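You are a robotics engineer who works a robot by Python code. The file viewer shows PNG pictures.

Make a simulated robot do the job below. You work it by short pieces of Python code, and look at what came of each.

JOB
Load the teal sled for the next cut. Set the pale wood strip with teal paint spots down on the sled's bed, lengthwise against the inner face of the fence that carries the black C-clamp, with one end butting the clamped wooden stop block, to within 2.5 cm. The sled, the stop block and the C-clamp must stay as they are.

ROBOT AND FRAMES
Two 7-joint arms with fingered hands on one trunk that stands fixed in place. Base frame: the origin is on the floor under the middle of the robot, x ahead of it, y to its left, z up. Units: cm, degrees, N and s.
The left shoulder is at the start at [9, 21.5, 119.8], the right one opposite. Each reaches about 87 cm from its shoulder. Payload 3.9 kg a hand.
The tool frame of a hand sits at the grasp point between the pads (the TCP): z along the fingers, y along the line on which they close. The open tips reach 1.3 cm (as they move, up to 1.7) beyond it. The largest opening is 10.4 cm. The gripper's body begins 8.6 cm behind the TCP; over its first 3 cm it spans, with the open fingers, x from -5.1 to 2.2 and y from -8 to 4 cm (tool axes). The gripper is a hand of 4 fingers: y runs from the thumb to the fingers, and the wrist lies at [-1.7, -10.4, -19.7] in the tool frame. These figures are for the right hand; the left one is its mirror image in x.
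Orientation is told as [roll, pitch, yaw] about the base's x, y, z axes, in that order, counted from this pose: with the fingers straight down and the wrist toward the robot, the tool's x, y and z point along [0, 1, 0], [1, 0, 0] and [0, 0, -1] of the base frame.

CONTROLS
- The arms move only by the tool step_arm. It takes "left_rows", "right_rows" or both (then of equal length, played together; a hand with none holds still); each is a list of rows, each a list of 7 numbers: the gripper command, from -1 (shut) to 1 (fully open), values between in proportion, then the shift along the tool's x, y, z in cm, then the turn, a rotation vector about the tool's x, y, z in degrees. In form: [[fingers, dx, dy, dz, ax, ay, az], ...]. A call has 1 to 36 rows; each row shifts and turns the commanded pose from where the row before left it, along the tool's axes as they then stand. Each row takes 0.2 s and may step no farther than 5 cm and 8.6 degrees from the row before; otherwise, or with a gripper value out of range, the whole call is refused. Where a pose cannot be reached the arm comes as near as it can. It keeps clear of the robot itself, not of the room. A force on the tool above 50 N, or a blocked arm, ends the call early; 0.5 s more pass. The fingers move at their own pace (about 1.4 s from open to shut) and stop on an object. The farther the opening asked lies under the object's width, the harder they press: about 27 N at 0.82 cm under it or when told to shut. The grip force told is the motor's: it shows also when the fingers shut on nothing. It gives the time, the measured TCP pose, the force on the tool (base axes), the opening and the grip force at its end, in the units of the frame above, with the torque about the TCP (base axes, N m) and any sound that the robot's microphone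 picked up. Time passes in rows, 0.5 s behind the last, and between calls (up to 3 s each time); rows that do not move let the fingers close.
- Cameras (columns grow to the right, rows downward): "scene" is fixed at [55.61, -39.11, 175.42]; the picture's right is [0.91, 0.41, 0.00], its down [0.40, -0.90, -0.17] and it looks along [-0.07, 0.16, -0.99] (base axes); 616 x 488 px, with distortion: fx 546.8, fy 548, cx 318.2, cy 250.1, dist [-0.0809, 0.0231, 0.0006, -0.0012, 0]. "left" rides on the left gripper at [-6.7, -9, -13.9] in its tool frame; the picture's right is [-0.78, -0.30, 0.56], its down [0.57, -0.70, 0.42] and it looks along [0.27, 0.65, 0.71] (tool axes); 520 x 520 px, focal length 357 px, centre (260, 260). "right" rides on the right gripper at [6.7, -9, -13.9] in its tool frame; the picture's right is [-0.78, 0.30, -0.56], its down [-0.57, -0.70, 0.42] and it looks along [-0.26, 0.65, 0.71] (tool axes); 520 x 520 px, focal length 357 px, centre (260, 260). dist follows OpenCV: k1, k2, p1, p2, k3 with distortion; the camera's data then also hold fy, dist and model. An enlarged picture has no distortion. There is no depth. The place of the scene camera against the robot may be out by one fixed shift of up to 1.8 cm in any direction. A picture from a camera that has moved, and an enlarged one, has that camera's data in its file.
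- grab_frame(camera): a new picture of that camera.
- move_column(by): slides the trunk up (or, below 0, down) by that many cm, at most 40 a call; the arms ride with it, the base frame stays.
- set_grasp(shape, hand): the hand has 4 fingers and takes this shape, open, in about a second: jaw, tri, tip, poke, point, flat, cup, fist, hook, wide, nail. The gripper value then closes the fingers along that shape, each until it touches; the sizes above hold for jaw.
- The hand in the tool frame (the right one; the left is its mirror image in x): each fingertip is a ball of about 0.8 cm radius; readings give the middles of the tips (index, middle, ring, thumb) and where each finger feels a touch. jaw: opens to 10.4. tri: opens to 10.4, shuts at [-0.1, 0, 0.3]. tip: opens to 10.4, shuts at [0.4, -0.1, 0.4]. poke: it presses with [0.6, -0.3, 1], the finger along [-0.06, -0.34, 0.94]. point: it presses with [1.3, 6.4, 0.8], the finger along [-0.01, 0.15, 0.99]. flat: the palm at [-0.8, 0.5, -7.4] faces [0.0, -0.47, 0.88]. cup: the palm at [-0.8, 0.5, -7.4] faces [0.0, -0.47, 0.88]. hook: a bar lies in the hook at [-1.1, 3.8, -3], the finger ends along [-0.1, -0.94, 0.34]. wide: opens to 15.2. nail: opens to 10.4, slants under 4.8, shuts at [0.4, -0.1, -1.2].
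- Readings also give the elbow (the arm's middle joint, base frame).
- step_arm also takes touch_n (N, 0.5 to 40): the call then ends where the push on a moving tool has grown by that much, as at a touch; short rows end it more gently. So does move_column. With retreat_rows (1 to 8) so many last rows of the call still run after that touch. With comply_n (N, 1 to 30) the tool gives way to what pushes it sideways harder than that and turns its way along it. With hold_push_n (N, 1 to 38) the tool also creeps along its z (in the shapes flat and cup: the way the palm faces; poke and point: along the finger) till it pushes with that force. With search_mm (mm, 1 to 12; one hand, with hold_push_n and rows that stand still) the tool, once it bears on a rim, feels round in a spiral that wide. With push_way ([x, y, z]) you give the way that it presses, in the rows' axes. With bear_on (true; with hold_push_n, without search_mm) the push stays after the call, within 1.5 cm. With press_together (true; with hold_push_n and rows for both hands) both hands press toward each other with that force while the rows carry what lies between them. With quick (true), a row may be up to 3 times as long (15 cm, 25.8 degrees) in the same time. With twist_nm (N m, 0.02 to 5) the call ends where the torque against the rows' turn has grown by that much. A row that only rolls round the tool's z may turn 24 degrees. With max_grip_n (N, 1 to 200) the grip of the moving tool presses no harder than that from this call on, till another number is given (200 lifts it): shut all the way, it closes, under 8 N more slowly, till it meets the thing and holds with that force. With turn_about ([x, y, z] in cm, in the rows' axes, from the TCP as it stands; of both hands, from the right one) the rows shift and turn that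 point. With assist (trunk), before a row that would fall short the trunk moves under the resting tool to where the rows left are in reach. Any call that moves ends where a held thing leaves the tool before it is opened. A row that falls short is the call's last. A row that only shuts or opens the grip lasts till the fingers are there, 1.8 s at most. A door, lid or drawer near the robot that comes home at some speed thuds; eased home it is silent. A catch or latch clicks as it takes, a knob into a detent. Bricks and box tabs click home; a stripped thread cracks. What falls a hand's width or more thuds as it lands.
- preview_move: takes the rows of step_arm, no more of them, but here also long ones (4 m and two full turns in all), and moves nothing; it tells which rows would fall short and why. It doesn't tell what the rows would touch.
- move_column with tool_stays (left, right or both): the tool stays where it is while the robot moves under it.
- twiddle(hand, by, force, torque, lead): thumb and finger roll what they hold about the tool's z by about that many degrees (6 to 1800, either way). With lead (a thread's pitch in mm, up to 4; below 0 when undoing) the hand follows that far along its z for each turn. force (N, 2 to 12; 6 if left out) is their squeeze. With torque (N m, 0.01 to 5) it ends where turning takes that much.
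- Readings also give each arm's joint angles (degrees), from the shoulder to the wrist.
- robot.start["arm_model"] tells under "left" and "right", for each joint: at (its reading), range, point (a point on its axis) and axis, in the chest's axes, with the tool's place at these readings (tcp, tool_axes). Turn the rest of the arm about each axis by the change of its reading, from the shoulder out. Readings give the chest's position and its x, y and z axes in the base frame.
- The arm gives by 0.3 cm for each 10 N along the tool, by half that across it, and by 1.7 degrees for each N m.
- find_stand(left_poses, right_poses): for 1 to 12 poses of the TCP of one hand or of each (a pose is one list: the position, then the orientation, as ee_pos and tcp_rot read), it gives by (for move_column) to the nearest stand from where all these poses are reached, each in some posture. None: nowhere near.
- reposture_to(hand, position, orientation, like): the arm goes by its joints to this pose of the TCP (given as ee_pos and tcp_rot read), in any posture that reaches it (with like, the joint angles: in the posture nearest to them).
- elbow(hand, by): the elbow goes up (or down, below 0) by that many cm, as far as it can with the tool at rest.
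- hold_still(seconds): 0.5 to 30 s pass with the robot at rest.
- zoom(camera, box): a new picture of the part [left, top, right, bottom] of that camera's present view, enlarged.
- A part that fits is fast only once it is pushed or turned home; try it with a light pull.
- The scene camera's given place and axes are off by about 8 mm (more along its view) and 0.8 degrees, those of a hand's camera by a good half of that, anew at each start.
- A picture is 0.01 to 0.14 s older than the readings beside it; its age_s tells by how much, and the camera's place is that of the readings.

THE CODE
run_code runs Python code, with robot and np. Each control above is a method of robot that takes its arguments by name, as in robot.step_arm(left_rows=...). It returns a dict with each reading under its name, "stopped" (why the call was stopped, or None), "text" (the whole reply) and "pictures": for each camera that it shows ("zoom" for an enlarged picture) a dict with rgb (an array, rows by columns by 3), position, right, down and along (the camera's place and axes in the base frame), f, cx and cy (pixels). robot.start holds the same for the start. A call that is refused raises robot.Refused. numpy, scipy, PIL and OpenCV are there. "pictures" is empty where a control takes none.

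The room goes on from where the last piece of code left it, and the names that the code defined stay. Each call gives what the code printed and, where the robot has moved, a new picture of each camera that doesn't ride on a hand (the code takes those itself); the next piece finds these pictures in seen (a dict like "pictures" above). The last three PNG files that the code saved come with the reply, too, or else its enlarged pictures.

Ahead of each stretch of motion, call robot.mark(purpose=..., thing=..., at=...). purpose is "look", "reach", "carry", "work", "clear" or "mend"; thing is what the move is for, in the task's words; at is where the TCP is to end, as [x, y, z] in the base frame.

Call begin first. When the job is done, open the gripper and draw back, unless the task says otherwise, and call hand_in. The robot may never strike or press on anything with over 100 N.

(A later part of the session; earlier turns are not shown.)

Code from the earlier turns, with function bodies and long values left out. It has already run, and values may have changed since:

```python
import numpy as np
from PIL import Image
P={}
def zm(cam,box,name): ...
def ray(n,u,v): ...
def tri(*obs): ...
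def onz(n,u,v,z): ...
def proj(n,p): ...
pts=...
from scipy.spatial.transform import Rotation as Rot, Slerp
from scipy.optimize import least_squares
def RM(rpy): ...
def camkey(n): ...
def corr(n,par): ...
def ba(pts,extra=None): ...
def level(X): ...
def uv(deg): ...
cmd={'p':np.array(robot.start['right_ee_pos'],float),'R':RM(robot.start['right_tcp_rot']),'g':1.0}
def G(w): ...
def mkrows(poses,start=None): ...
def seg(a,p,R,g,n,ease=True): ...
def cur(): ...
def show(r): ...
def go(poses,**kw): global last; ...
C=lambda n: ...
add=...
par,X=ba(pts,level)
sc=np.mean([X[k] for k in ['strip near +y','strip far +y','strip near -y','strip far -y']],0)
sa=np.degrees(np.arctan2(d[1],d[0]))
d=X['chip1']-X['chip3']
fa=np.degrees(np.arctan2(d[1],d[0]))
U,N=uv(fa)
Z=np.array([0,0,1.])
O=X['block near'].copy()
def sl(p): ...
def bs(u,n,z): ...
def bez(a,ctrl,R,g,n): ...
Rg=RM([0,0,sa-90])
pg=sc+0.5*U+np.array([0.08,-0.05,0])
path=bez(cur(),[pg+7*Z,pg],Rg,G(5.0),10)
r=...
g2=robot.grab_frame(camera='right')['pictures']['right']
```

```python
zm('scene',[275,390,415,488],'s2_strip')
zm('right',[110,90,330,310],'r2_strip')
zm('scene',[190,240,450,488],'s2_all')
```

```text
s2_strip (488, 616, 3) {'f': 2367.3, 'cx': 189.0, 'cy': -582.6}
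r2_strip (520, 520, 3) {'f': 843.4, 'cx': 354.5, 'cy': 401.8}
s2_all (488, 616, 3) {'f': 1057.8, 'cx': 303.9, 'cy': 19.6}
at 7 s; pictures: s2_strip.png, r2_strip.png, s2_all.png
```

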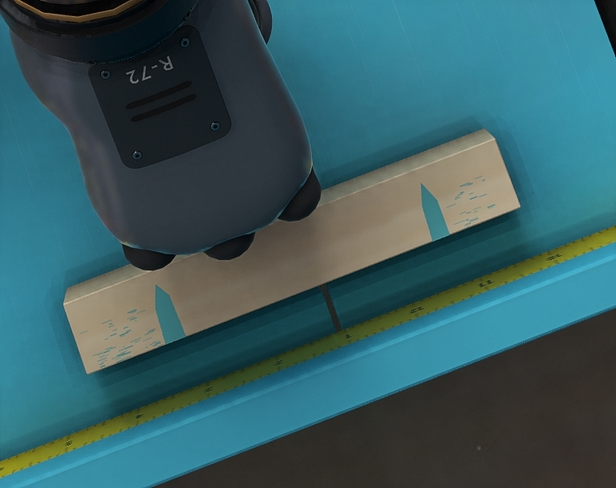

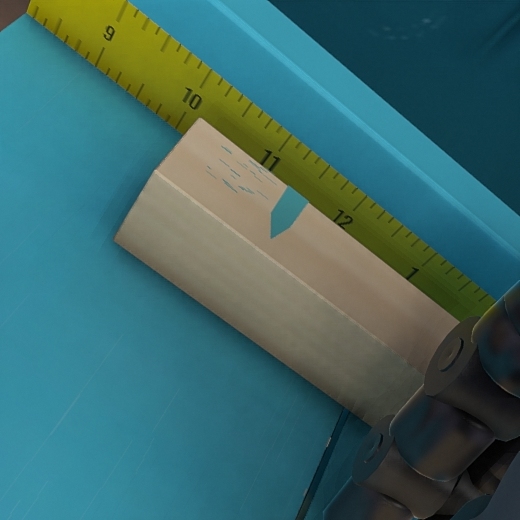

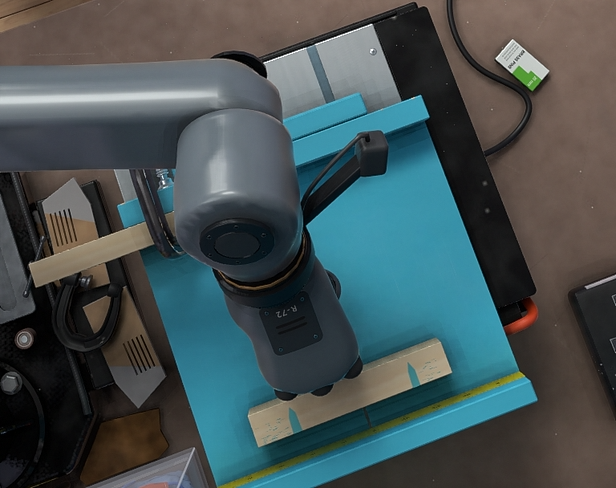

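```python
for k,o in {'near+':(495,139),'far+':(521,207),'near-':(64,304),'far-':(86,374),'tip+':(423,183),'tip-':(157,285)}.items():
    print(k,sl(onz(C('s2_strip'),*o,93.15)))
for a,b in [((495,139),(155,171)),((521,207),(200,117)),((423,183),(272,239)),((486,128),(114,239))]:
    x,e=tri((C('s2_strip'),*a),(C('r2_strip'),*b));print(sl(x),e)
print('bed corner',sl(onz(C('r2_strip'),27,12,90.47)),sl(X['bed far corner']))
print('hand on z',sl(onz(C('r2_strip'),155,171,93.15)),sl(onz(C('r2_strip'),200,117,93.15)),sl(onz(C('r2_strip'),114,239,90.45)))
print('tcp',sl(last['right_ee_pos']))
print([k for k in last])
h=robot.grab_frame(camera='scene')['pictures']['scene']
print(np.abs(h['rgb'].astype(float)-seen['scene']['rgb']).mean())
```

```text
near+ [10.84 16.1  93.15]
far+ [10.86 18.47 93.15]
near- [-4.67 16.15 93.15]
far- [-4.72 18.51 93.15]
tip+ [ 8.03 16.61 93.15]
tip- [-1.54 16.65 93.15]
[10.94 16.16 92.79] [0.07, 0.07]
[10.95 18.53 92.84] [0.06, 0.06]
[ 8.06 16.67 92.85] [0.01, 0.01]
[10.94 16.13 90.2 ] [0.05, 0.05]
bed corner [16.12 20.43 90.47] [16.03 20.68 90.48]
hand on z [10.97 15.78 93.15] [10.99 18.15 93.15] [10.97 15.9  90.45]
tcp [ 3.21 11.03 92.54]
['stopped', 'text', 't', 'left_ee_pos', 'left_tcp_rot', 'left_wrist_force', 'left_mean force', 'left_ft_torque', 'left_width', 'left_finger_force', 'left_shape', 'left_fingertips', 'left_joint angles', 'left_elbow', 'right_ee_pos', 'right_tcp_rot', 'right_wrist_force', 'right_mean force', 'right_ft_torque', 'right_width', 'right_finger_force', 'right_shape', 'right_fingertips', 'right_joint angles', 'right_elbow', "right joints allow a turn about the tool's z of", 'trunk travel left (down, up)', 'chest position', 'chest axes', 'pictures']
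0.8003756830601093
at 7 s; pictures: none, as the robot has not moved
```

```python
zm('left',[140,150,290,300],'l_fing')
zm('scene',[410,30,590,160],'s_lhand')
zm('right',[230,190,390,390],'r2_fing')
```

```text
l_fing (520, 520, 3) {'f': 1237.1, 'cx': 416.0, 'cy': 381.3}
s_lhand (488, 616, 3) {'f': 1782.6, 'cx': -301.0, 'cy': 761.3}
r2_fing (520, 520, 3) {'f': 927.8, 'cx': 130.0, 'cy': 182.0}
at 7 s; pictures: l_fing.png, s_lhand.png, r2_fing.png
```

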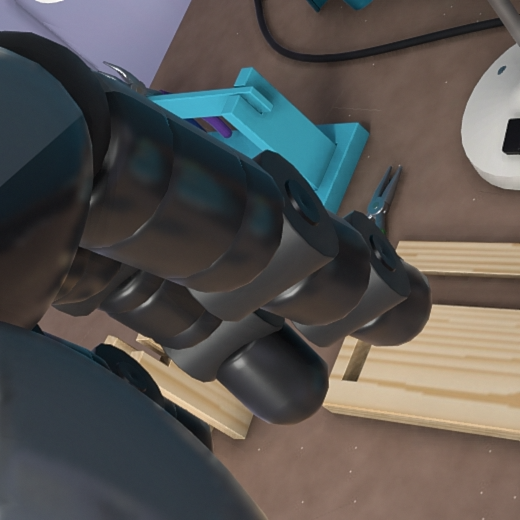

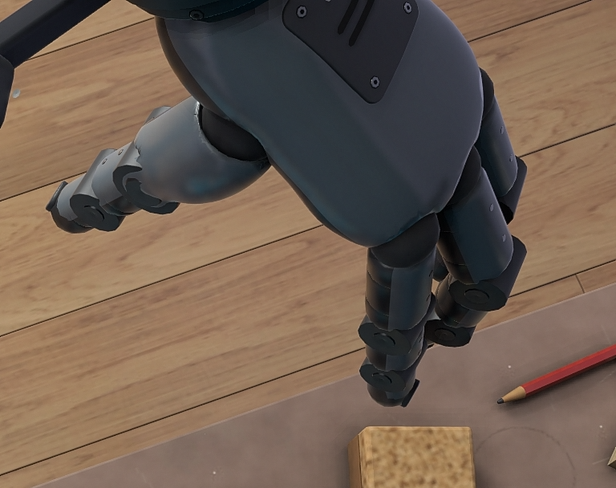

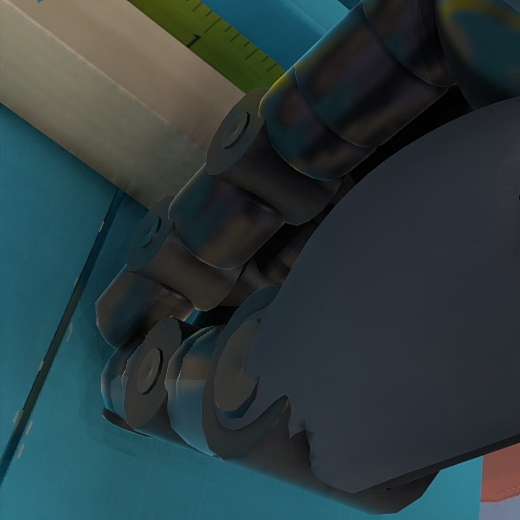

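```python
def tool(p,r,h): return (RM(r[h+'_tcp_rot']).T@(np.array(p)-r[h+'_ee_pos'])).round(2)
def ontoolx(c,u,v,x,r,h):
    o,d=ray(c,u,v);R=RM(r[h+'_tcp_rot']);o=R.T@(o-r[h+'_ee_pos']);d=R.T@d
    return (o+d*(x-o[0])/d[0]).round(2)
print('left open, hand cam')
for n,u,v,x in [('tip',388,303,-1.2),('dip',383,250,-2.05),('pip',302,200,-2.1),('mid tip',280,378,1.09)]:
    print(n,ontoolx('l_fing',u,v,x,last,'left'))
print('left open, scene cam')
for n,u,v,x in [('tip',389,385,-1.2),('dip',376,378,-2.05),('pip',376,337,-2.1),('mid dip',447,335,0.25),('mid pip',476,295,0.2),('th tip',70,212,0),('th ip',92,214,-.9),('th mp',134,190,-1)]:
    print(n,ontoolx(C('s_lhand'),u,v,x,last,'left'))
print('right shut')
for n,u,v,x in [('tip',130,318,0.69),('dip',150,232,1.6),('pip',235,130,1.8),('th tip',135,385,0),('th ip',151,370,.9),('th mp',237,365,1.1)]:
    print(n,ontoolx('r2_fing',u,v,x,last,'right'))
for a,b in [((376,378),(383,250)),((376,337),(302,200))]:
    x,e=tri((C('s_lhand'),*a),('l_fing',*b));print(tool(x,last,'left'),e)
```

```text
left open, hand cam
tip [-1.2   6.75  1.3 ]
dip [-2.05  6.28 -0.22]
pip [-2.1   5.35 -2.84]
mid tip [1.09 6.33 0.73]
left open, scene cam
tip [-1.2   6.39  1.16]
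dip [-2.05  5.56 -0.54]
pip [-2.1   4.58 -3.04]
mid dip [ 0.25  7.13 -0.68]
mid pip [ 0.2   6.84 -3.6 ]
th tip [ 0.   -5.87  0.95]
th ip [-0.9  -5.16 -1.11]
th mp [-1.   -4.27 -3.63]
right shut
tip [ 0.69  0.13 -0.7 ]
dip [ 1.6   0.77 -2.25]
pip [ 1.8   1.7  -4.46]
th tip [ 0.   -0.8  -0.39]
th ip [ 0.9  -1.76 -2.57]
th mp [ 1.1  -2.68 -5.2 ]
[-2.28  5.48 -0.95] [0.02, 0.02]
[-2.37  4.5  -3.51] [0.01, 0.01]
at 7 s; pictures: none, as the robot has not moved
```

```python
import cv2
P['r0']=g0right
st=robot.start
states={'r0':(st['right_ee_pos'],st['right_tcp_rot'],st['right_fingertips']),
'r1':([56.76,-43.99,105.79],[0.2,0,-45.2],[[0.94,3.98,0.42],[-1.13,3.96,0.37],[-3.35,4.0,-0.04],[-0.03,-4.06,0.26]]),
'r2':(last['right_ee_pos'],last['right_tcp_rot'],last['right_fingertips'])}
def tipw(n,i):
    p,r,t=states[n];return np.array(p)+RM(r)@np.array(t[i])
def sph(c,p,rad=0.8):
    d=p-c['position'];D=np.linalg.norm(d);d/=D;a=np.cross(d,[0,0,1]);a/=np.linalg.norm(a);b=np.cross(d,a)
    return np.array([proj(c,p+rad*(a*np.cos(t)+b*np.sin(t))) for t in np.linspace(0,2*np.pi,40)])
def tiles(par_):
    out=[]
    for n,i in [('r0',0),('r0',1),('r0',3),('r1',0),('r1',1),('r1',3),('r2',0),('r2',3),('r2',3)]:
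        c=corr(n,par_);p=tipw(n,i);m=proj(P[n],p).round().astype(int);k=4
        im=np.pad(P[n]['rgb'],((40,40),(40,40),(0,0)))[m[1]:m[1]+80,m[0]:m[0]+80]
        im=(255*(im/255.)**0.6).astype(np.uint8)
        im=cv2.resize(im,None,fx=k,fy=k,interpolation=cv2.INTER_CUBIC)
        for q in (sph(c,p)-m+40)*k: cv2.circle(im,(int(q[0]),int(q[1])),1,(255,0,0),-1)
        out.append(im)
    Image.fromarray(np.vstack([np.hstack(out[j:j+3]) for j in (0,3,6)])).save('tips.png')
tiles(par)
```

```text
at 7 s; pictures: tips.png
```

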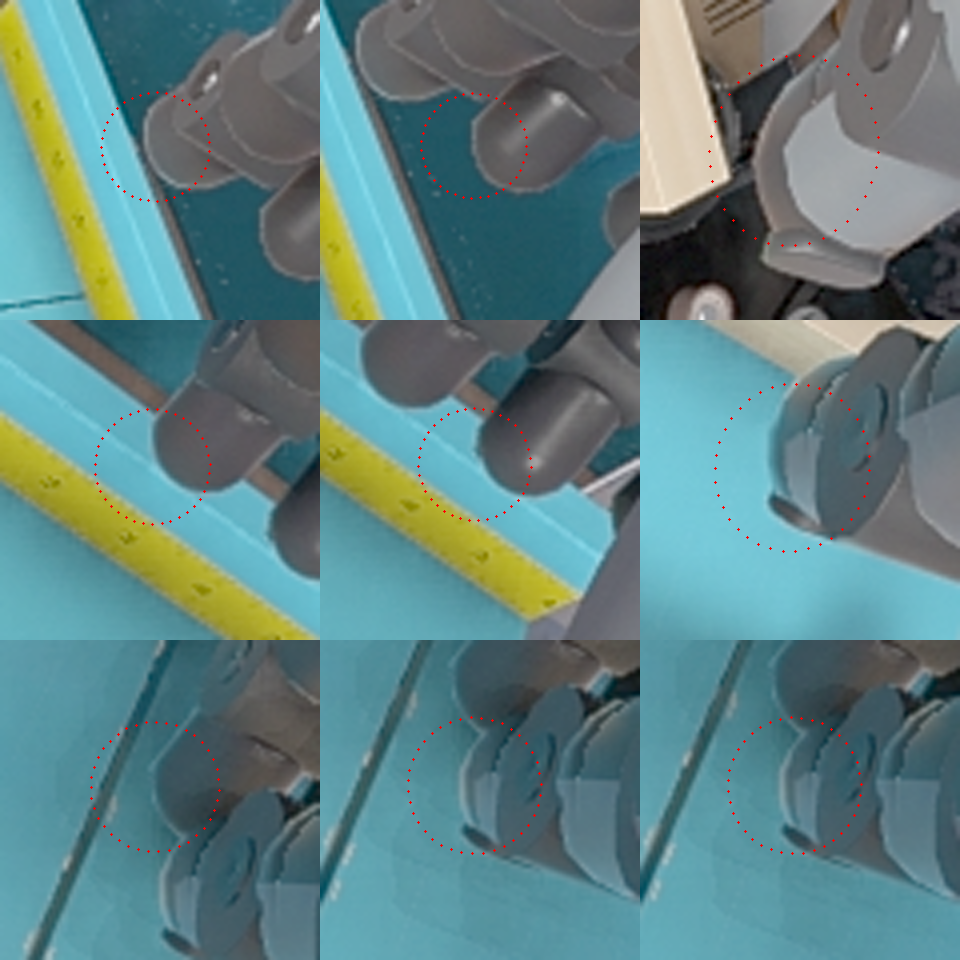

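```python
pts.pop('speck',None)
for k,a,b,c,d_ in [('n9',(256,197),(135,191),(109,33),(456,181)),('n10',(279,254),(220,251),(192,98),(382,210)),('n11',(301,315),(303,310),(270,160),(309,238)),('n12',(324,377),(381,366),(343,218),(236,266)),('n1',(348,440),(457,419),(412,274),(162,295))]:
    pts[k]=(('r_far',*a),('r1_far',*b),('r2_strip',*c),('s_far',*d_))
pts['bed far corner']=pts['bed far corner'][:3]+(('r2_strip',27,12),)
pts['N near+']=(('s2_strip',495,139),('r2_strip',155,171))
pts['N far+']=(('s2_strip',521,207),('r2_strip',200,117))
pts['N tip+']=(('s2_strip',423,183),('r2_strip',272,239))
pts['N bot+']=(('s2_strip',486,128),('r2_strip',114,239))
tipobs=[]
for n,i,off in [('r0',0,(43,-14)),('r0',1,(52,-8)),('r1',0,(58,-32)),('r1',1,(60,-27)),('r2',0,(65,-10)),('r0',3,(47,None)),('r1',3,(55,None)),('r2',3,(54,None))]:
    p=tipw(n,i);q=proj(corr(n,par),p)
    tipobs.append((n,p,q[0]+off[0]/4,None if off[1] is None else q[1]+off[1]/4))
def view(n): return None if n[0]=='s' else (1 if n.startswith('r1') else 2 if n.startswith('r2') else 0)
def corr2(n,x,pv=True):
    c=corr(n,{'scene':x[:6],'right':x[6:12]});v=view(n)
    if v is not None and pv:
        e=x[12+6*v:18+6*v];Rr=Rot.from_rotvec(np.radians(e[3:])).as_matrix();t=np.array(states['r%d'%v][0])
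        c['position']=t+Rr@(c['position']-t)+e[:3]
        for k in('right','down','along'): c[k]=Rr@c[k]
    return c
def ba2(usetips,loose=1):
    names=list(pts);X0=np.array([tri(*pts[k])[0] for k in names]);alln={o[0] for v in pts.values() for o in v}
    def res(x):
        Xs=x[30:].reshape(-1,3);r=[];Cc={n:corr2(n,x) for n in alln}
        for k,p in zip(names,Xs):
            for n,u,v in pts[k]: r+=list((proj(Cc[n],p)-[u,v])/max(1.2,P[n]['f']/1500))
        r+=list(x[:6]/[.9,.9,1.1,.5,.5,.5])+list(x[6:12]/np.array([.3,.3,.4,.3,.3,.3])/loose)+list(x[12:30]/np.tile([.06,.06,.06,.12,.12,.12],3))
        D=dict(zip(names,Xs));r+=level(D)
        r+=[(D[k][2]-D['strip near +y'][2])/.05 for k in('N near+','N far+','N tip+')]
        if usetips:
            for n,p,u,v in tipobs:
                q=proj(corr2(n,x,False),p);r+=[(q[0]-u)/2.5]+([] if v is None else [(q[1]-v)/2.5])
        return np.array(r)
    s=least_squares(res,np.r_[np.zeros(30),X0.ravel()],loss='soft_l1');D=dict(zip(names,s.x[30:].reshape(-1,3)))
    print('cost',round(s.cost,1),'scene',s.x[:6].round(2),'right',s.x[6:12].round(2),'views',s.x[12:30].round(2))
    print({k:sl(D[k]).tolist() for k in ['N near+','N far+','N bot+','bed far corner','kerf far','farfence out','block near','block far','fence +y inner','n11']})
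    if usetips: print([(proj(corr2(n,s.x,False),p)-[u,v or np.nan]).round(1).tolist() for n,p,u,v in tipobs])
    return s.x,D
xa,Da=ba2(False);xb,Db=ba2(True);xc,Dc=ba2(True,3)
```

```text
cost 13.2 scene [-1.14  0.07 -0.87 -0.22 -0.05 -0.8 ] right [ 0.06  0.07  0.13 -0.14 -0.09  0.24] views [ 0.01 -0.    0.01  0.02  0.01  0.06 -0.02  0.1  -0.05  0.01  0.01 -0.03
  0.01 -0.07  0.02  0.   -0.01 -0.06]
{'N near+': [11.02, 16.02, 93.04], 'N far+': [11.04, 18.39, 93.05], 'N bot+': [11.01, 16.0, 90.47], 'bed far corner': [16.18, 20.58, 90.41], 'kerf far': [3.84, 20.61, 90.36], 'farfence out': [16.19, 22.13, 94.25], 'block near': [0.11, -0.04, 93.99], 'block far': [0.1, 1.77, 94.0], 'fence +y inner': [16.14, -0.12, 93.91], 'n11': [9.12, 20.59, 91.59]}
cost 20.0 scene [-1.07  0.12 -0.14 -0.21 -0.05 -0.88] right [-0.52  0.42  0.7  -0.09 -0.11  0.16] views [ 0.02 -0.01  0.03  0.01 -0.02  0.06 -0.03  0.13 -0.04  0.01  0.01 -0.04
  0.01 -0.05  0.01  0.   -0.   -0.06]
{'N near+': [11.16, 15.99, 92.11], 'N far+': [11.18, 18.37, 92.11], 'N bot+': [11.15, 15.98, 89.53], 'bed far corner': [16.34, 20.56, 89.47], 'kerf far': [3.97, 20.61, 89.42], 'farfence out': [16.35, 22.11, 93.32], 'block near': [0.2, -0.09, 93.05], 'block far': [0.19, 1.73, 93.06], 'fence +y inner': [16.27, -0.19, 92.96], 'n11': [9.26, 20.58, 90.66]}
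[[1.1, -1.6], [-0.8, -2.3], [-2.4, 3.4], [-2.3, 3.0], [-3.4, -1.0], [3.1, nan], [0.5, nan], [-0.1, nan]]
cost 16.9 scene [-1.02  0.34  0.19 -0.21 -0.01 -0.53] right [-0.53  0.37  1.   -0.32 -0.06  0.44] views [ 0.01 -0.01  0.02  0.01 -0.02  0.05 -0.02  0.12 -0.04  0.01  0.02 -0.03
  0.01 -0.05  0.01 -0.   -0.   -0.05]
{'N near+': [11.04, 16.16, 91.95], 'N far+': [11.05, 18.53, 91.95], 'N bot+': [11.03, 16.15, 89.37], 'bed far corner': [16.19, 20.76, 89.31], 'kerf far': [3.84, 20.72, 89.25], 'farfence out': [16.18, 22.3, 93.15], 'block near': [0.21, 0.05, 92.91], 'block far': [0.19, 1.87, 92.93], 'fence +y inner': [16.24, 0.05, 92.84], 'n11': [9.12, 20.73, 90.49]}
[[1.1, -2.8], [-0.4, -3.2], [-2.4, 2.8], [-1.8, 2.5], [-3.4, -0.6], [3.3, nan], [0.7, nan], [0.2, nan]]
at 7 s; pictures: none, as the robot has not moved
```

```python
Rl=RM(last['left_tcp_rot']);tl=[np.array(last['left_ee_pos'])+Rl@np.array(t) for t in last['left_fingertips']]
P['s0']=robot.zoom(camera='scene',box=[500,90,560,150])['pictures']['zoom']
P['s0b']=robot.zoom(camera='scene',box=[410,50,470,110])['pictures']['zoom']
outs=[]
for n,i in (('s0',0),('s0b',3)):
    im=(255*(P[n]['rgb']/255.)**0.6).astype(np.uint8).copy()
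    for x_,col in ((xa,(255,0,0)),(xb,(0,255,0)),(xc,(0,0,255))):
        for q in sph(corr2(n,x_),tl[i]): cv2.circle(im,(int(q[0]),int(q[1])),1,col,-1)
    outs.append(im)
Image.fromarray(np.hstack(outs)).save('ltips.png')
im=(255*(P['l_fing']['rgb']/255.)**0.6).astype(np.uint8).copy()
for i in (0,1):
    for q in sph(P['l_fing'],tl[i]): cv2.circle(im,(int(q[0]),int(q[1])),1,(255,0,0),-1)
Image.fromarray(im).save('ltips2.png')
tiles({'scene':xb[:6],'right':xb[6:12]})
```

```text
at 7 s; pictures: ltips.png, ltips2.png, tips.png
```

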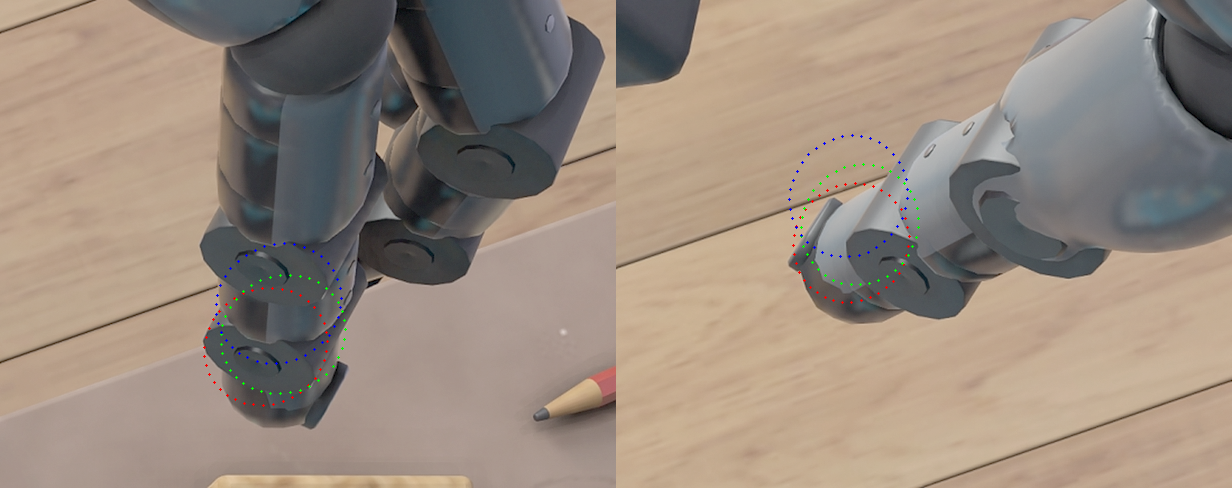

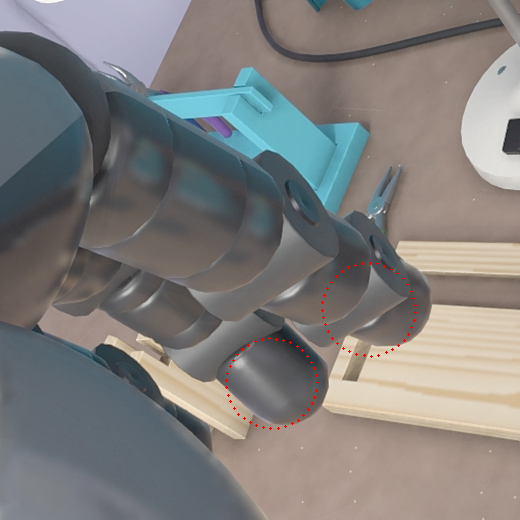

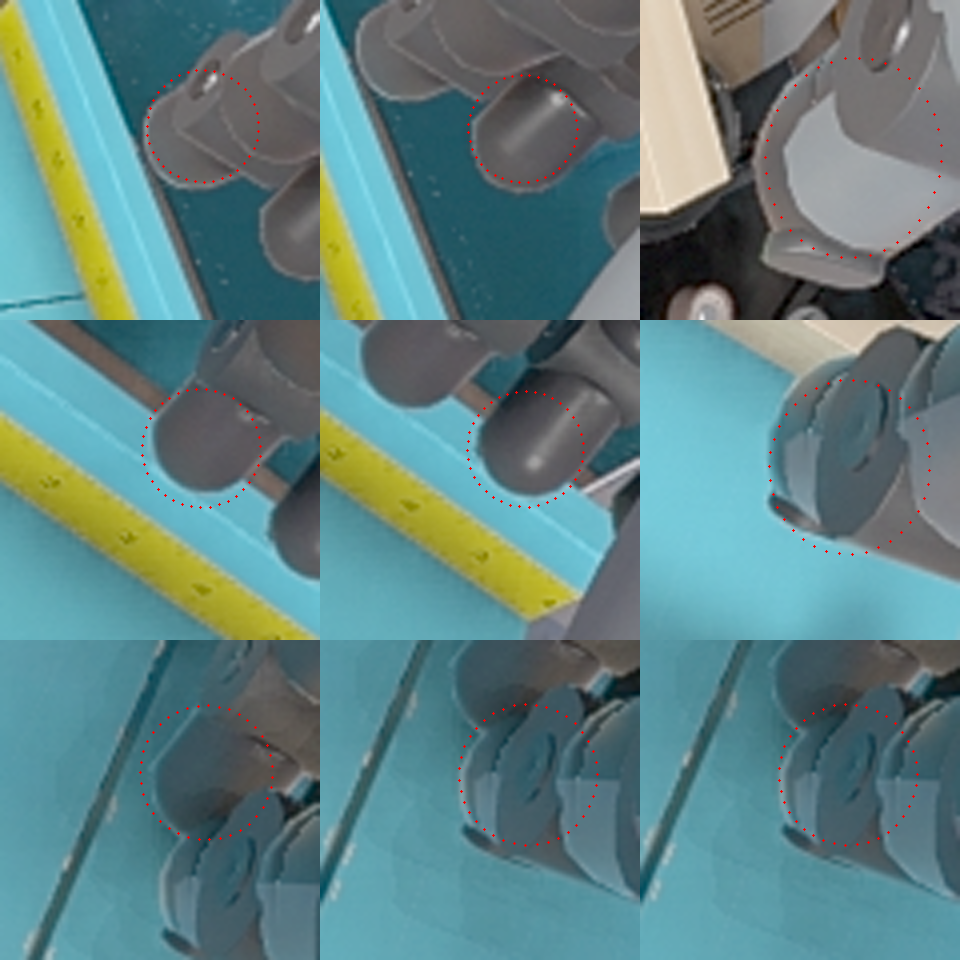

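```python
tipobs+= [('s0',tl[0],277,368),('s0b',tl[3],247,263)]
def ba3(loose=1.5):
    names=list(pts);X0=np.array([tri(*pts[k])[0] for k in names]);alln={o[0] for v in pts.values() for o in v}
    def res(x):
        Xs=x[30:].reshape(-1,3);r=[];Cc={n:corr2(n,x) for n in alln}
        for k,p in zip(names,Xs):
            for n,u,v in pts[k]: r+=list((proj(Cc[n],p)-[u,v])/max(1.2,P[n]['f']/1500))
        r+=list(x[:6]/[.9,.9,1.1,.5,.5,.5])+list(x[6:12]/np.array([.3,.3,.4,.3,.3,.3])/loose)+list(x[12:30]/np.tile([.06,.06,.06,.12,.12,.12],3))
        D=dict(zip(names,Xs));r+=level(D)
        r+=[(D[k][2]-D['strip near +y'][2])/.05 for k in('N near+','N far+','N tip+')]
        for n,p,u,v in tipobs:
            s_=2.5 if n[0]=='r' else 12
            q=proj(corr2(n,x,False),p);r+=[(q[0]-u)/s_]+([] if v is None else [(q[1]-v)/s_])
        return np.array(r)
    s=least_squares(res,np.r_[np.zeros(30),X0.ravel()],loss='soft_l1');D=dict(zip(names,s.x[30:].reshape(-1,3)))
    print('cost',round(s.cost,1),'scene',s.x[:6].round(2),'right',s.x[6:12].round(2))
    print([(proj(corr2(n,s.x,False),p)-[u,v or np.nan]).round(1).tolist() for n,p,u,v in tipobs])
    return s.x,D
xd,X=ba3()
par={'scene':xd[:6],'right':xd[6:12]}
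d=X['chip1']-X['chip3'];fa=np.degrees(np.arctan2(d[1],d[0]));U,N=uv(fa);O=X['block near']*[1,1,0]
print(fa,{k:sl(v).tolist() for k,v in X.items()})
ztop=X['N near+'][2]
for k,o in {'near+':(495,139),'far+':(521,207),'near-':(64,304),'far-':(86,374)}.items(): print(k,sl(onz(C('s2_strip'),*o,ztop)))
print('tcp',sl(last['right_ee_pos']),'cmd',sl(cmd['p']))
```

```text
cost 19.7 scene [-1.17 -0.14 -0.57 -0.21 -0.03 -1.07] right [-0.52  0.47  0.38  0.07 -0.18  0.09]
[[1.1, -0.9], [-1.2, -1.8], [-2.3, 3.6], [-2.7, 2.9], [-3.1, -1.9], [3.8, nan], [1.0, nan], [0.0, nan], [1.7, -1.8], [-0.6, -6.2]]
44.92041529142315 {'strip near +y': [10.43, 9.73, 92.26], 'strip far +y': [10.44, 12.12, 92.25], 'strip near -y': [-5.18, 9.74, 92.19], 'strip far -y': [-5.16, 12.12, 92.25], 'spot tip +y': [7.57, 10.25, 92.3], 'spot tip -y': [-2.0, 10.24, 92.28], 'block near': [0.0, 0.0, 93.16], 'block far': [-0.01, 1.83, 93.18], 'fence +y inner': [16.14, -0.03, 93.11], 'fence +y outer': [16.17, -1.87, 93.04], 'screw1': [3.06, -5.19, 89.07], 'screw2': [4.57, -5.15, 89.06], 'screw3': [-8.24, -6.85, 89.08], 'chip1': [15.49, -1.91, 93.1], 'chip2': [12.86, -1.91, 93.08], 'chip3': [-3.26, -1.91, 93.08], 'bed far corner': [16.12, 20.81, 89.62], 'kerf far': [3.69, 20.8, 89.56], 'farfence out': [16.11, 22.36, 93.48], 'strip bot +y': [10.45, 9.86, 89.42], 'n9': [14.08, 20.8, 90.78], 'n10': [11.55, 20.79, 90.81], 'n11': [9.0, 20.79, 90.81], 'n12': [6.48, 20.8, 90.78], 'n1': [3.95, 20.83, 90.76], 'N near+': [10.93, 16.2, 92.25], 'N far+': [10.94, 18.59, 92.26], 'N tip+': [8.03, 16.72, 92.27], 'N bot+': [10.92, 16.18, 89.66]}
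near+ [10.91 16.21 92.25]
far+ [10.93 18.59 92.25]
near- [-4.7  16.26 92.25]
far- [-4.76 18.63 92.25]
tcp [ 2.9  11.32 92.54] cmd [ 2.83 11.23 92.5 ]
at 7 s; pictures: none, as the robot has not moved
```

```python
Rg=RM([0,0,fa-90-0.3])
ph=bs(3.05,13.25,92.8)
robot.mark(purpose='mend',thing='pale wood strip with teal paint spots',at=[round(float(a),1) for a in ph])
path=bez(cur(),[bs(2.85,11.2,96.3),bs(3.05,13.25,96.3),bs(3.05,13.25,94.9)],Rg,1,9)
gs=[-1,-.75,-.45,-.15,.15,.45,.75,1,1]
path=[(p,R,g) for (p,R,_),g in zip(path,gs)]
for p,R,g in path: print(sl(p),g)
r=go(path)
zm('right',[190,170,370,350],'r3_z')
print(sl(r['right_ee_pos']))
```

```text
[ 2.83 11.23 92.83] -1
[ 2.85 11.3  93.68] -0.75
[ 2.87 11.53 94.67] -0.45
[ 2.92 11.97 95.43] -0.15
[ 2.97 12.49 95.75] 0.15
[ 3.02 12.93 95.65] 0.45
[ 3.04 13.17 95.33] 0.75
[ 3.05 13.24 95.02] 1
[ 3.05 13.25 94.9 ] 1
t: 9.8
left_ee_pos: [60.21, -8.29, 119.98]
left_tcp_rot: [-0.1, -0.1, 0.0]
left_wrist_force: [-0.4, 0.8, -0.6]
left_ft_torque: [0.02, 0.0, -0.01]
left_width: 10.37
left_finger_force: 0.0
left_shape: jaw
left_fingertips: [[-1.2, 5.86, 0.29], [1.09, 5.97, 0.38], [3.55, 5.95, 0.02], [0.04, -6.06, 0.14]]
left_joint angles: [107.8, 32.5, -64.3, 66.3, -106.7, 89.6, -124.4]
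left_elbow: [35.74, 23.41, 130.69]
right_ee_pos: [61.08, -48.28, 94.95]
right_tcp_rot: [0.2, -0.1, -45.1]
right_wrist_force: [-0.5, 0.7, -0.5]
right_ft_torque: [-0.04, 0.01, 0.0]
right_width: 8.83
right_finger_force: 0.1
right_shape: jaw
right_fingertips: [[1.06, 5.09, 0.5], [-1.1, 5.04, 0.44], [-3.47, 4.91, -0.06], [-0.03, -4.92, 0.31]]
right_joint angles: [28.9, 75.7, -30.4, 99.2, 43.9, -77.3, 73.9]
right_elbow: [17.96, -49.02, 111.8]
right joints allow a turn about the tool's z of: [110.0, -120.0]
trunk travel left (down, up): [-62.5, 31.5]
chest position: [0.1, 0.04, 117.19]
chest axes: [[1.0, 0.0, -0.0003], [0.0, 1.0, 0.0002], [0.0003, -0.0002, 1.0]]
r3_z (520, 520, 3) {'f': 1030.9, 'cx': 202.2, 'cy': 260.0}
[ 3.04 13.23 94.95]
at 10 s; pictures: scene, r3_z.png
```

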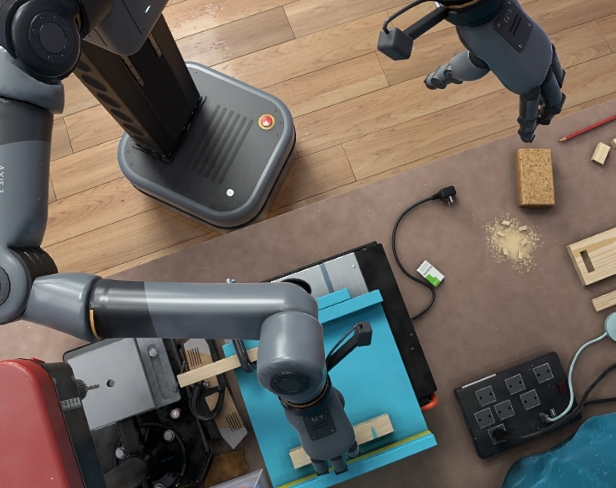

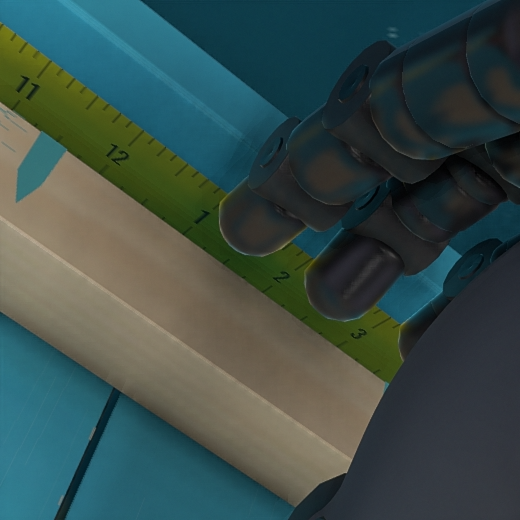

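```python
zs=[94.4,93.9,93.5,93.25,93.05,92.9,92.75]
r=go([(bs(3.05,13.25,z),Rg,1) for z in zs],touch_n=2)
print(sl(r['right_ee_pos']))
zm('right',[190,170,370,350],'r4_z')
zm('scene',[275,390,415,488],'s4')
```

```text
t: 12.0
left_ee_pos: [60.21, -8.29, 119.98]
left_tcp_rot: [-0.1, -0.1, 0.0]
left_wrist_force: [-0.1, 0.2, -0.1]
left_ft_torque: [0.02, 0.01, 0.05]
left_width: 10.37
left_finger_force: 0.0
left_shape: jaw
left_fingertips: [[-1.2, 5.86, 0.29], [1.09, 5.97, 0.38], [3.55, 5.95, 0.02], [0.04, -6.06, 0.14]]
left_joint angles: [107.8, 32.5, -64.3, 66.3, -106.7, 89.6, -124.4]
left_elbow: [35.74, 23.41, 130.69]
right_ee_pos: [61.0, -48.38, 93.28]
right_tcp_rot: [0.2, -0.1, -45.1]
right_wrist_force: [-0.2, -0.4, 0.9]
right_ft_torque: [0.05, 0.01, -0.01]
right_width: 10.39
right_finger_force: 0.1
right_shape: jaw
right_fingertips: [[1.16, 5.94, 0.18], [-1.14, 5.89, 0.39], [-3.46, 6.03, 0.07], [-0.01, -6.06, 0.1]]
right_joint angles: [27.8, 74.7, -31.1, 98.7, 42.2, -75.8, 74.6]
right_elbow: [17.88, -48.84, 111.22]
right joints allow a turn about the tool's z of: [110.0, -120.0]
trunk travel left (down, up): [-62.4, 31.6]
chest position: [0.1, 0.03, 117.19]
chest axes: [[1.0, 0.0, -0.0003], [0.0, 1.0, 0.0002], [0.0003, -0.0002, 1.0]]
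stopped in row 7 (right hand): the force on the tool changed by as much as was asked; the commanded pose now lies on the row's line, as far along as the tool got
[ 2.91 13.25 93.28]
r4_z (520, 520, 3) {'f': 1030.9, 'cx': 202.2, 'cy': 260.0}
s4 (488, 616, 3) {'f': 2367.3, 'cx': 189.0, 'cy': -582.6}
at 12 s; pictures: scene, r4_z.png, s4.png
```

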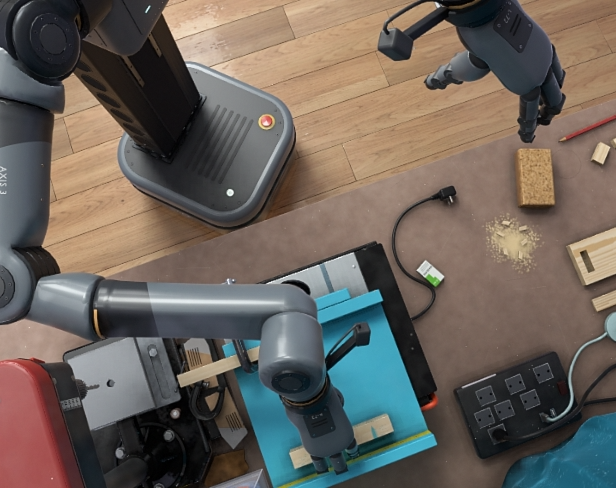

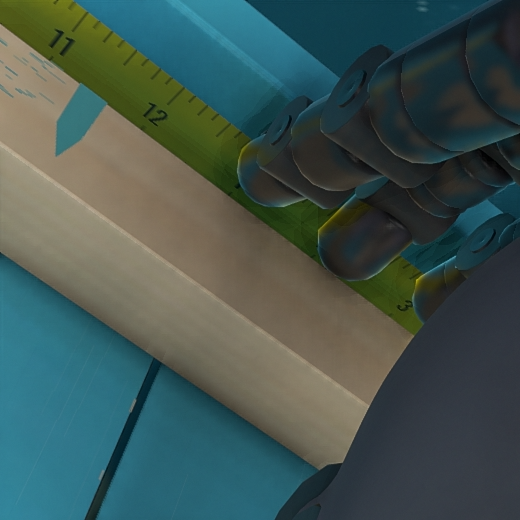

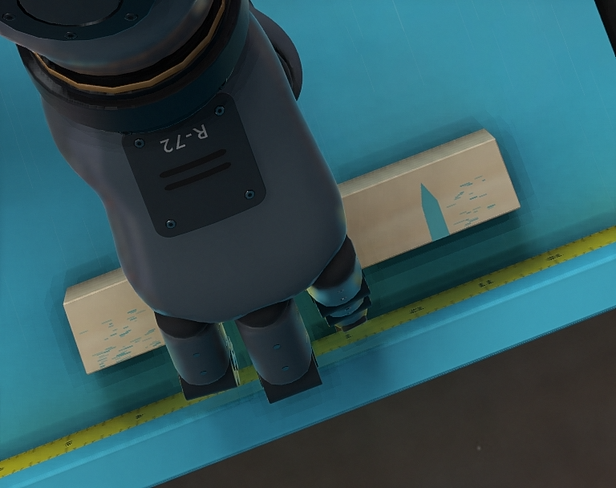

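```python
p0=cmd['p'].copy();R_=cmd['R']
robot.mark(purpose='mend',thing='pale wood strip with teal paint spots',at=[round(float(a),1) for a in p0])
r=go([(p0,R_,G(w)) for w in (9.6,8.8,8.0,7.2,6.4,5.6,5.0)])
print(sl(r['right_ee_pos']))
zm('right',[130,130,370,370],'r5_z')
zm('scene',[275,370,415,488],'s5')
```

```text
t: 16.0
left_ee_pos: [60.2, -8.28, 119.99]
left_tcp_rot: [-0.1, -0.1, 0.0]
left_wrist_force: [0.0, 1.1, 0.2]
left_mean force: [-0.04, -0.11, 0.14]
left_ft_torque: [-0.01, -0.01, -0.01]
left_width: 10.37
left_finger_force: 0.1
left_shape: jaw
left_fingertips: [[-1.2, 5.86, 0.29], [1.09, 5.97, 0.38], [3.55, 5.95, 0.02], [0.04, -6.06, 0.14]]
left_joint angles: [107.8, 32.5, -64.3, 66.3, -106.7, 89.6, -124.4]
left_elbow: [35.74, 23.41, 130.69]
right_ee_pos: [61.01, -48.36, 93.1]
right_tcp_rot: [0.2, -0.1, -45.1]
right_wrist_force: [-0.3, -0.1, -0.1]
right_mean force: [0.1, -0.14, 0.27]
right_ft_torque: [-0.01, 0.01, 0.02]
right_width: 4.93
right_finger_force: 0.0
right_shape: jaw
right_fingertips: [[1.02, 3.31, 0.39], [-1.15, 3.31, 0.45], [-3.23, 3.28, 0.02], [-0.04, -3.31, 0.26]]
right_joint angles: [27.6, 74.8, -31.0, 98.7, 42.3, -75.8, 74.6]
right_elbow: [18.25, -48.82, 111.15]
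right joints allow a turn about the tool's z of: [110.0, -120.0]
trunk travel left (down, up): [-62.4, 31.6]
chest position: [0.09, 0.04, 117.19]
chest axes: [[1.0, 0.0, -0.0002], [0.0, 1.0, 0.0001], [0.0002, -0.0001, 1.0]]
[ 2.94 13.24 93.1 ]
r5_z (520, 520, 3) {'f': 773.2, 'cx': 281.7, 'cy': 281.7}
s5 (488, 616, 3) {'f': 2197.4, 'cx': 197.5, 'cy': -482.6}
at 16 s; pictures: scene, r5_z.png, s5.png
```

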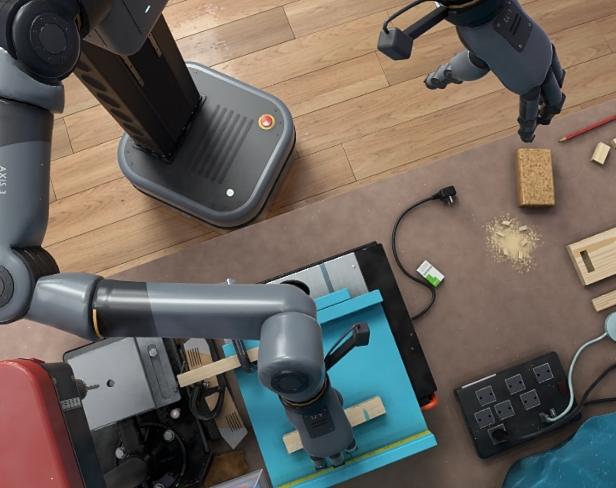

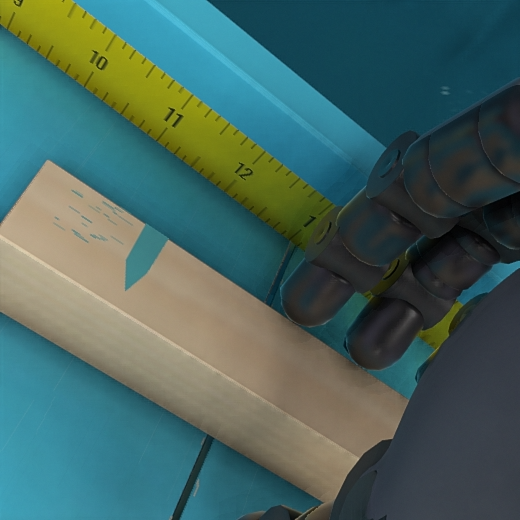

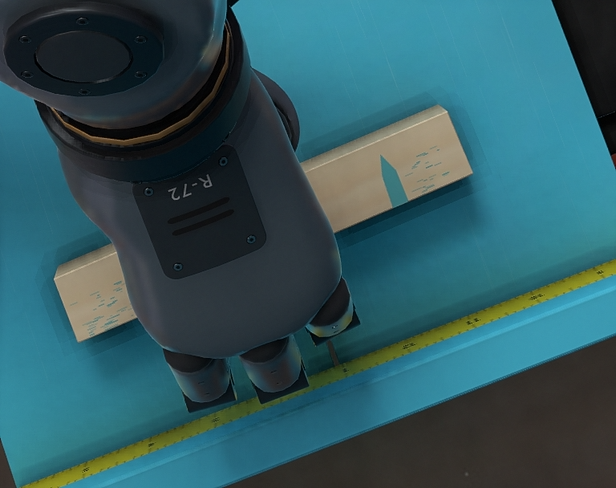

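```python
cs={k:sl(onz(C('s5'),*o,ztop)) for k,o in {'near+':(447,111),'far+':(473,174),'near-':(55,280),'far-':(79,342)}.items()}
print(cs)
cc=np.mean(list(cs.values()),0);d=cs['near+']+cs['far+']-cs['near-']-cs['far-'];print(cc,np.degrees(np.arctan2(-d[1],d[0])))
print(sl(onz(C('r5_z'),48,160,ztop)),sl(onz(C('r5_z'),125,291,ztop)),sl(onz(C('s5'),383,154,ztop)))
```

```text
{'near+': array([10.69, 13.24, 92.25]), 'far+': array([10.78, 15.67, 92.25]), 'near-': array([-4.91, 13.94, 92.25]), 'far-': array([-4.8 , 16.28, 92.25])}
[ 2.94   14.7825 92.25  ] 2.405816370177847
[10.98 15.67 92.25] [ 8.01 13.91 92.25] [ 7.92 13.88 92.25]
at 16 s; pictures: none, as the robot has not moved
```

```python
pg=bs(3.35,14.5,91.55)
robot.mark(purpose='reach',thing='pale wood strip with teal paint spots',at=[round(float(a),1) for a in pg])
path=bez(cur(),[bs(3.3,14.4,93.2),pg],Rg,G(4.4),6)
path=[(p,R,g) for (p,R,_),g in zip(path,[G(5.0)]*3+[G(4.4)]*3)]
r=go(path,touch_n=4)
print(sl(r['right_ee_pos']))
if not r['stopped']:
    r=go([(pg,Rg,-1.0)],max_grip_n=12)
zm('right',[130,200,370,440],'r6_z')
zm('scene',[265,370,405,488],'s6')
```

```text
t: 17.6
left_ee_pos: [60.2, -8.29, 119.99]
left_tcp_rot: [-0.1, -0.1, 0.0]
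left_wrist_force: [0.2, -0.1, -0.9]
left_ft_torque: [0.0, 0.02, 0.0]
left_width: 10.37
left_finger_force: 0.2
left_shape: jaw
left_fingertips: [[-1.2, 5.86, 0.29], [1.09, 5.97, 0.38], [3.55, 5.95, 0.02], [0.04, -6.06, 0.14]]
left_joint angles: [107.8, 32.5, -64.3, 66.3, -106.7, 89.6, -124.4]
left_elbow: [35.74, 23.41, 130.69]
right_ee_pos: [62.32, -48.82, 91.48]
right_tcp_rot: [-0.3, 0.2, -45.6]
right_wrist_force: [-0.1, 0.5, -0.4]
right_ft_torque: [-0.01, 0.02, 0.02]
right_width: 4.39
right_finger_force: 0.2
right_shape: jaw
right_fingertips: [[0.95, 2.95, 0.44], [-1.07, 3.05, 0.4], [-3.21, 2.99, 0.07], [0.03, -2.93, 0.27]]
right_joint angles: [30.0, 71.4, -33.4, 93.7, 40.5, -74.8, 73.4]
right_elbow: [19.21, -47.72, 110.31]
right joints allow a turn about the tool's z of: [90.0, -110.0]
trunk travel left (down, up): [-62.4, 31.6]
chest position: [0.09, 0.04, 117.19]
chest axes: [[1.0, 0.0, -0.0002], [0.0, 1.0, 0.0002], [0.0002, -0.0002, 1.0]]
[ 3.54 14.49 91.48]
t: 19.5
left_ee_pos: [60.2, -8.29, 119.99]
left_tcp_rot: [-0.1, -0.1, 0.0]
left_wrist_force: [0.2, 0.3, 0.3]
left_mean force: [-0.24, 0.04, 0.05]
left_ft_torque: [-0.03, -0.01, -0.05]
left_width: 10.37
left_finger_force: 0.1
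left_shape: jaw
left_fingertips: [[-1.2, 5.86, 0.29], [1.09, 5.97, 0.38], [3.55, 5.95, 0.02], [0.04, -6.06, 0.14]]
left_joint angles: [107.8, 32.5, -64.3, 66.3, -106.7, 89.6, -124.4]
left_elbow: [35.74, 23.41, 130.69]
right_ee_pos: [62.31, -48.84, 91.51]
right_tcp_rot: [-0.3, 0.1, -45.6]
right_wrist_force: [-0.5, -0.1, -0.3]
right_mean force: [-0.06, -0.14, -0.06]
right_ft_torque: [0.0, 0.0, -0.02]
right_width: 1.9
right_finger_force: 12.0
right_shape: jaw
right_fingertips: [[0.8, 1.65, 0.4], [-1.12, 1.59, 0.4], [-3.12, 1.66, -0.01], [0.01, -1.89, 0.28]]
right_touch: [[0.94, 1.13, 0.38], [-1.04, 1.02, 0.36], [-3.07, 1.0, -0.02], [-0.05, -1.39, 0.36]]
right_joint angles: [30.0, 71.4, -33.4, 93.8, 40.5, -74.8, 73.5]
right_elbow: [19.21, -47.72, 110.31]
right joints allow a turn about the tool's z of: [90.0, -110.0]
trunk travel left (down, up): [-62.4, 31.6]
chest position: [0.09, 0.04, 117.19]
chest axes: [[1.0, 0.0, -0.0002], [0.0, 1.0, 0.0002], [0.0002, -0.0002, 1.0]]
r6_z (520, 520, 3) {'f': 773.2, 'cx': 281.7, 'cy': 130.0}
s6 (488, 616, 3) {'f': 2199.0, 'cx': 238.3, 'cy': -483.0}
at 20 s; pictures: scene, r6_z.png, s6.png
```

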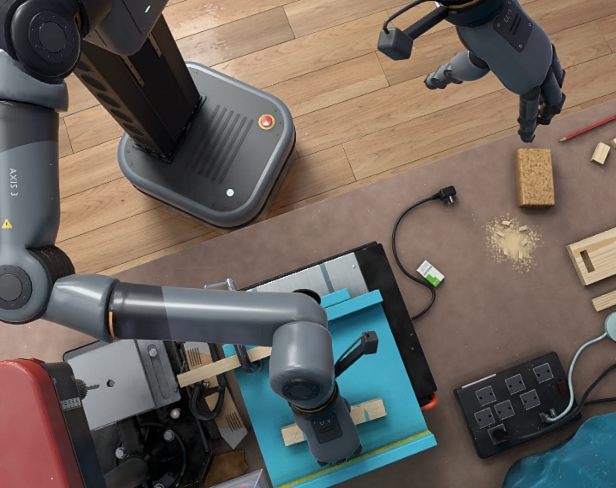

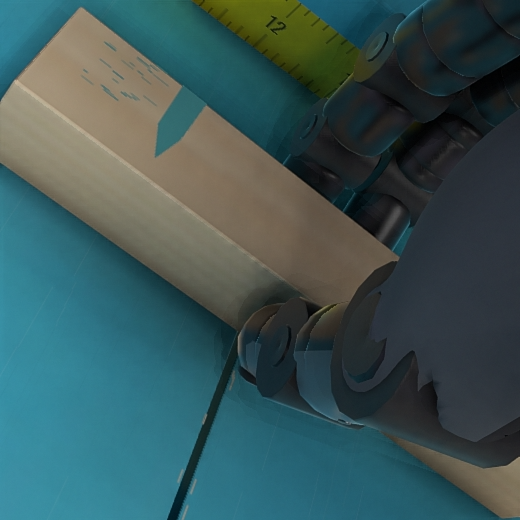

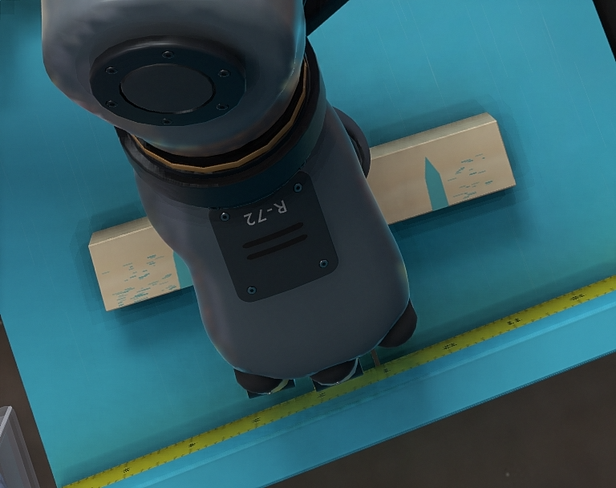

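```python
cs={k:sl(onz(C('s6'),*o,ztop)) for k,o in {'near+':(496,121),'far+':(515,185),'near-':(89,246),'far-':(107,310)}.items()}
print(cs)
cc=np.mean(list(cs.values()),0);d=cs['near+']+cs['far+']-cs['near-']-cs['far-'];dang=np.degrees(np.arctan2(-d[1],d[0]));print(cc,dang)
print('hand cam',sl(onz(C('r6_z'),17,80,ztop)),sl(onz(C('r6_z'),81,8,ztop)))
print('tcp',sl(last['right_ee_pos']),sl(cmd['p']))
for n,u,v,x in [('th ip',283,352,.9),('th mp',368,345,1.1),('nail',250,378,0.3),('ip back',285,397,.8),('mp back',350,422,.9)]:
    print(n,ontoolx(C('r6_z'),u,v,x,last,'right'))
print([sl(np.array(last['right_ee_pos'])+RM(last['right_tcp_rot'])@np.array(t)) for t in last['right_touch']])
```

```text
{'near+': array([10.83, 13.68, 92.25]), 'far+': array([10.67, 16.04, 92.25]), 'near-': array([-4.75, 12.74, 92.25]), 'far-': array([-4.87, 15.08, 92.25])}
[ 2.97  14.385 92.25 ] -3.493798796759446
hand cam [10.83 13.63 92.25] [10.7  15.91 92.25]
tcp [ 3.52 14.5  91.51] [ 3.35 14.5  91.55]
th ip [ 0.9  -3.15 -1.69]
th mp [ 1.1  -3.85 -4.54]
nail [ 0.3  -2.86  0.5 ]
ip back [ 0.8  -4.03 -2.08]
mp back [ 0.9  -4.88 -4.28]
[array([ 4.44, 15.64, 91.12]), array([ 2.47, 15.51, 91.15]), array([ 0.44, 15.47, 91.54]), array([ 3.48, 13.11, 91.15])]
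at 20 s; pictures: none, as the robot has not moved
```

```python
Rp=Rot.from_euler('z',3.5,degrees=True).as_matrix()@Rg
pp=bs(9.09,4.68,91.55)
robot.mark(purpose='carry',thing='pale wood strip with teal paint spots',at=[round(float(a),1) for a in pp])
path=bez(cur(),[pg+4*Z,pp+4.5*Z,pp+0.9*Z],Rp,-1,12)
r=go(path)
print(sl(r['right_ee_pos']))
g=robot.grab_frame(camera='right')['pictures']['right'];P['r7']=g;Image.fromarray(g['rgb']).save('r7.png')
zm('scene',[260,280,410,400],'s7')
```

```text
t: 22.3
left_ee_pos: [60.2, -8.29, 119.99]
left_tcp_rot: [-0.1, -0.1, 0.0]
left_wrist_force: [-0.3, 0.5, 0.2]
left_ft_torque: [0.01, -0.01, -0.01]
left_width: 10.37
left_finger_force: 0.1
left_shape: jaw
left_fingertips: [[-1.2, 5.86, 0.29], [1.09, 5.97, 0.38], [3.55, 5.95, 0.02], [0.04, -6.06, 0.14]]
left_joint angles: [107.9, 32.4, -64.3, 66.2, -106.7, 89.7, -124.4]
left_elbow: [35.75, 23.22, 130.44]
right_ee_pos: [59.47, -37.76, 92.38]
right_tcp_rot: [0.0, 0.2, -42.1]
right_wrist_force: [0.1, -0.2, -0.2]
right_ft_torque: [0.0, 0.0, 0.01]
right_width: 1.93
right_finger_force: 12.1
right_shape: jaw
right_fingertips: [[0.74, 1.59, 0.42], [-1.12, 1.59, 0.4], [-3.12, 1.66, -0.01], [-0.02, -2.05, 0.31]]
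right_touch: [[0.82, 1.12, 0.4], [-1.13, 1.03, 0.4], [-3.02, 0.86, 0.01], [-0.01, -1.45, 0.26]]
right_joint angles: [29.5, 70.0, -35.0, 110.8, 37.0, -85.0, 83.2]
right_elbow: [19.26, -47.64, 109.31]
right joints allow a turn about the tool's z of: [100.0, -230.0]
trunk travel left (down, up): [-62.4, 31.6]
chest position: [-0.04, 0.01, 117.02]
chest axes: [[1.0, 0.0, -0.0003], [0.0, 1.0, 0.0001], [0.0003, -0.0001, 1.0]]
[ 9.33  4.65 92.38]
s7 (488, 616, 3) {'f': 2205.2, 'cx': 238.9, 'cy': -120.7}
at 22 s; pictures: scene, r7.png, s7.png
```

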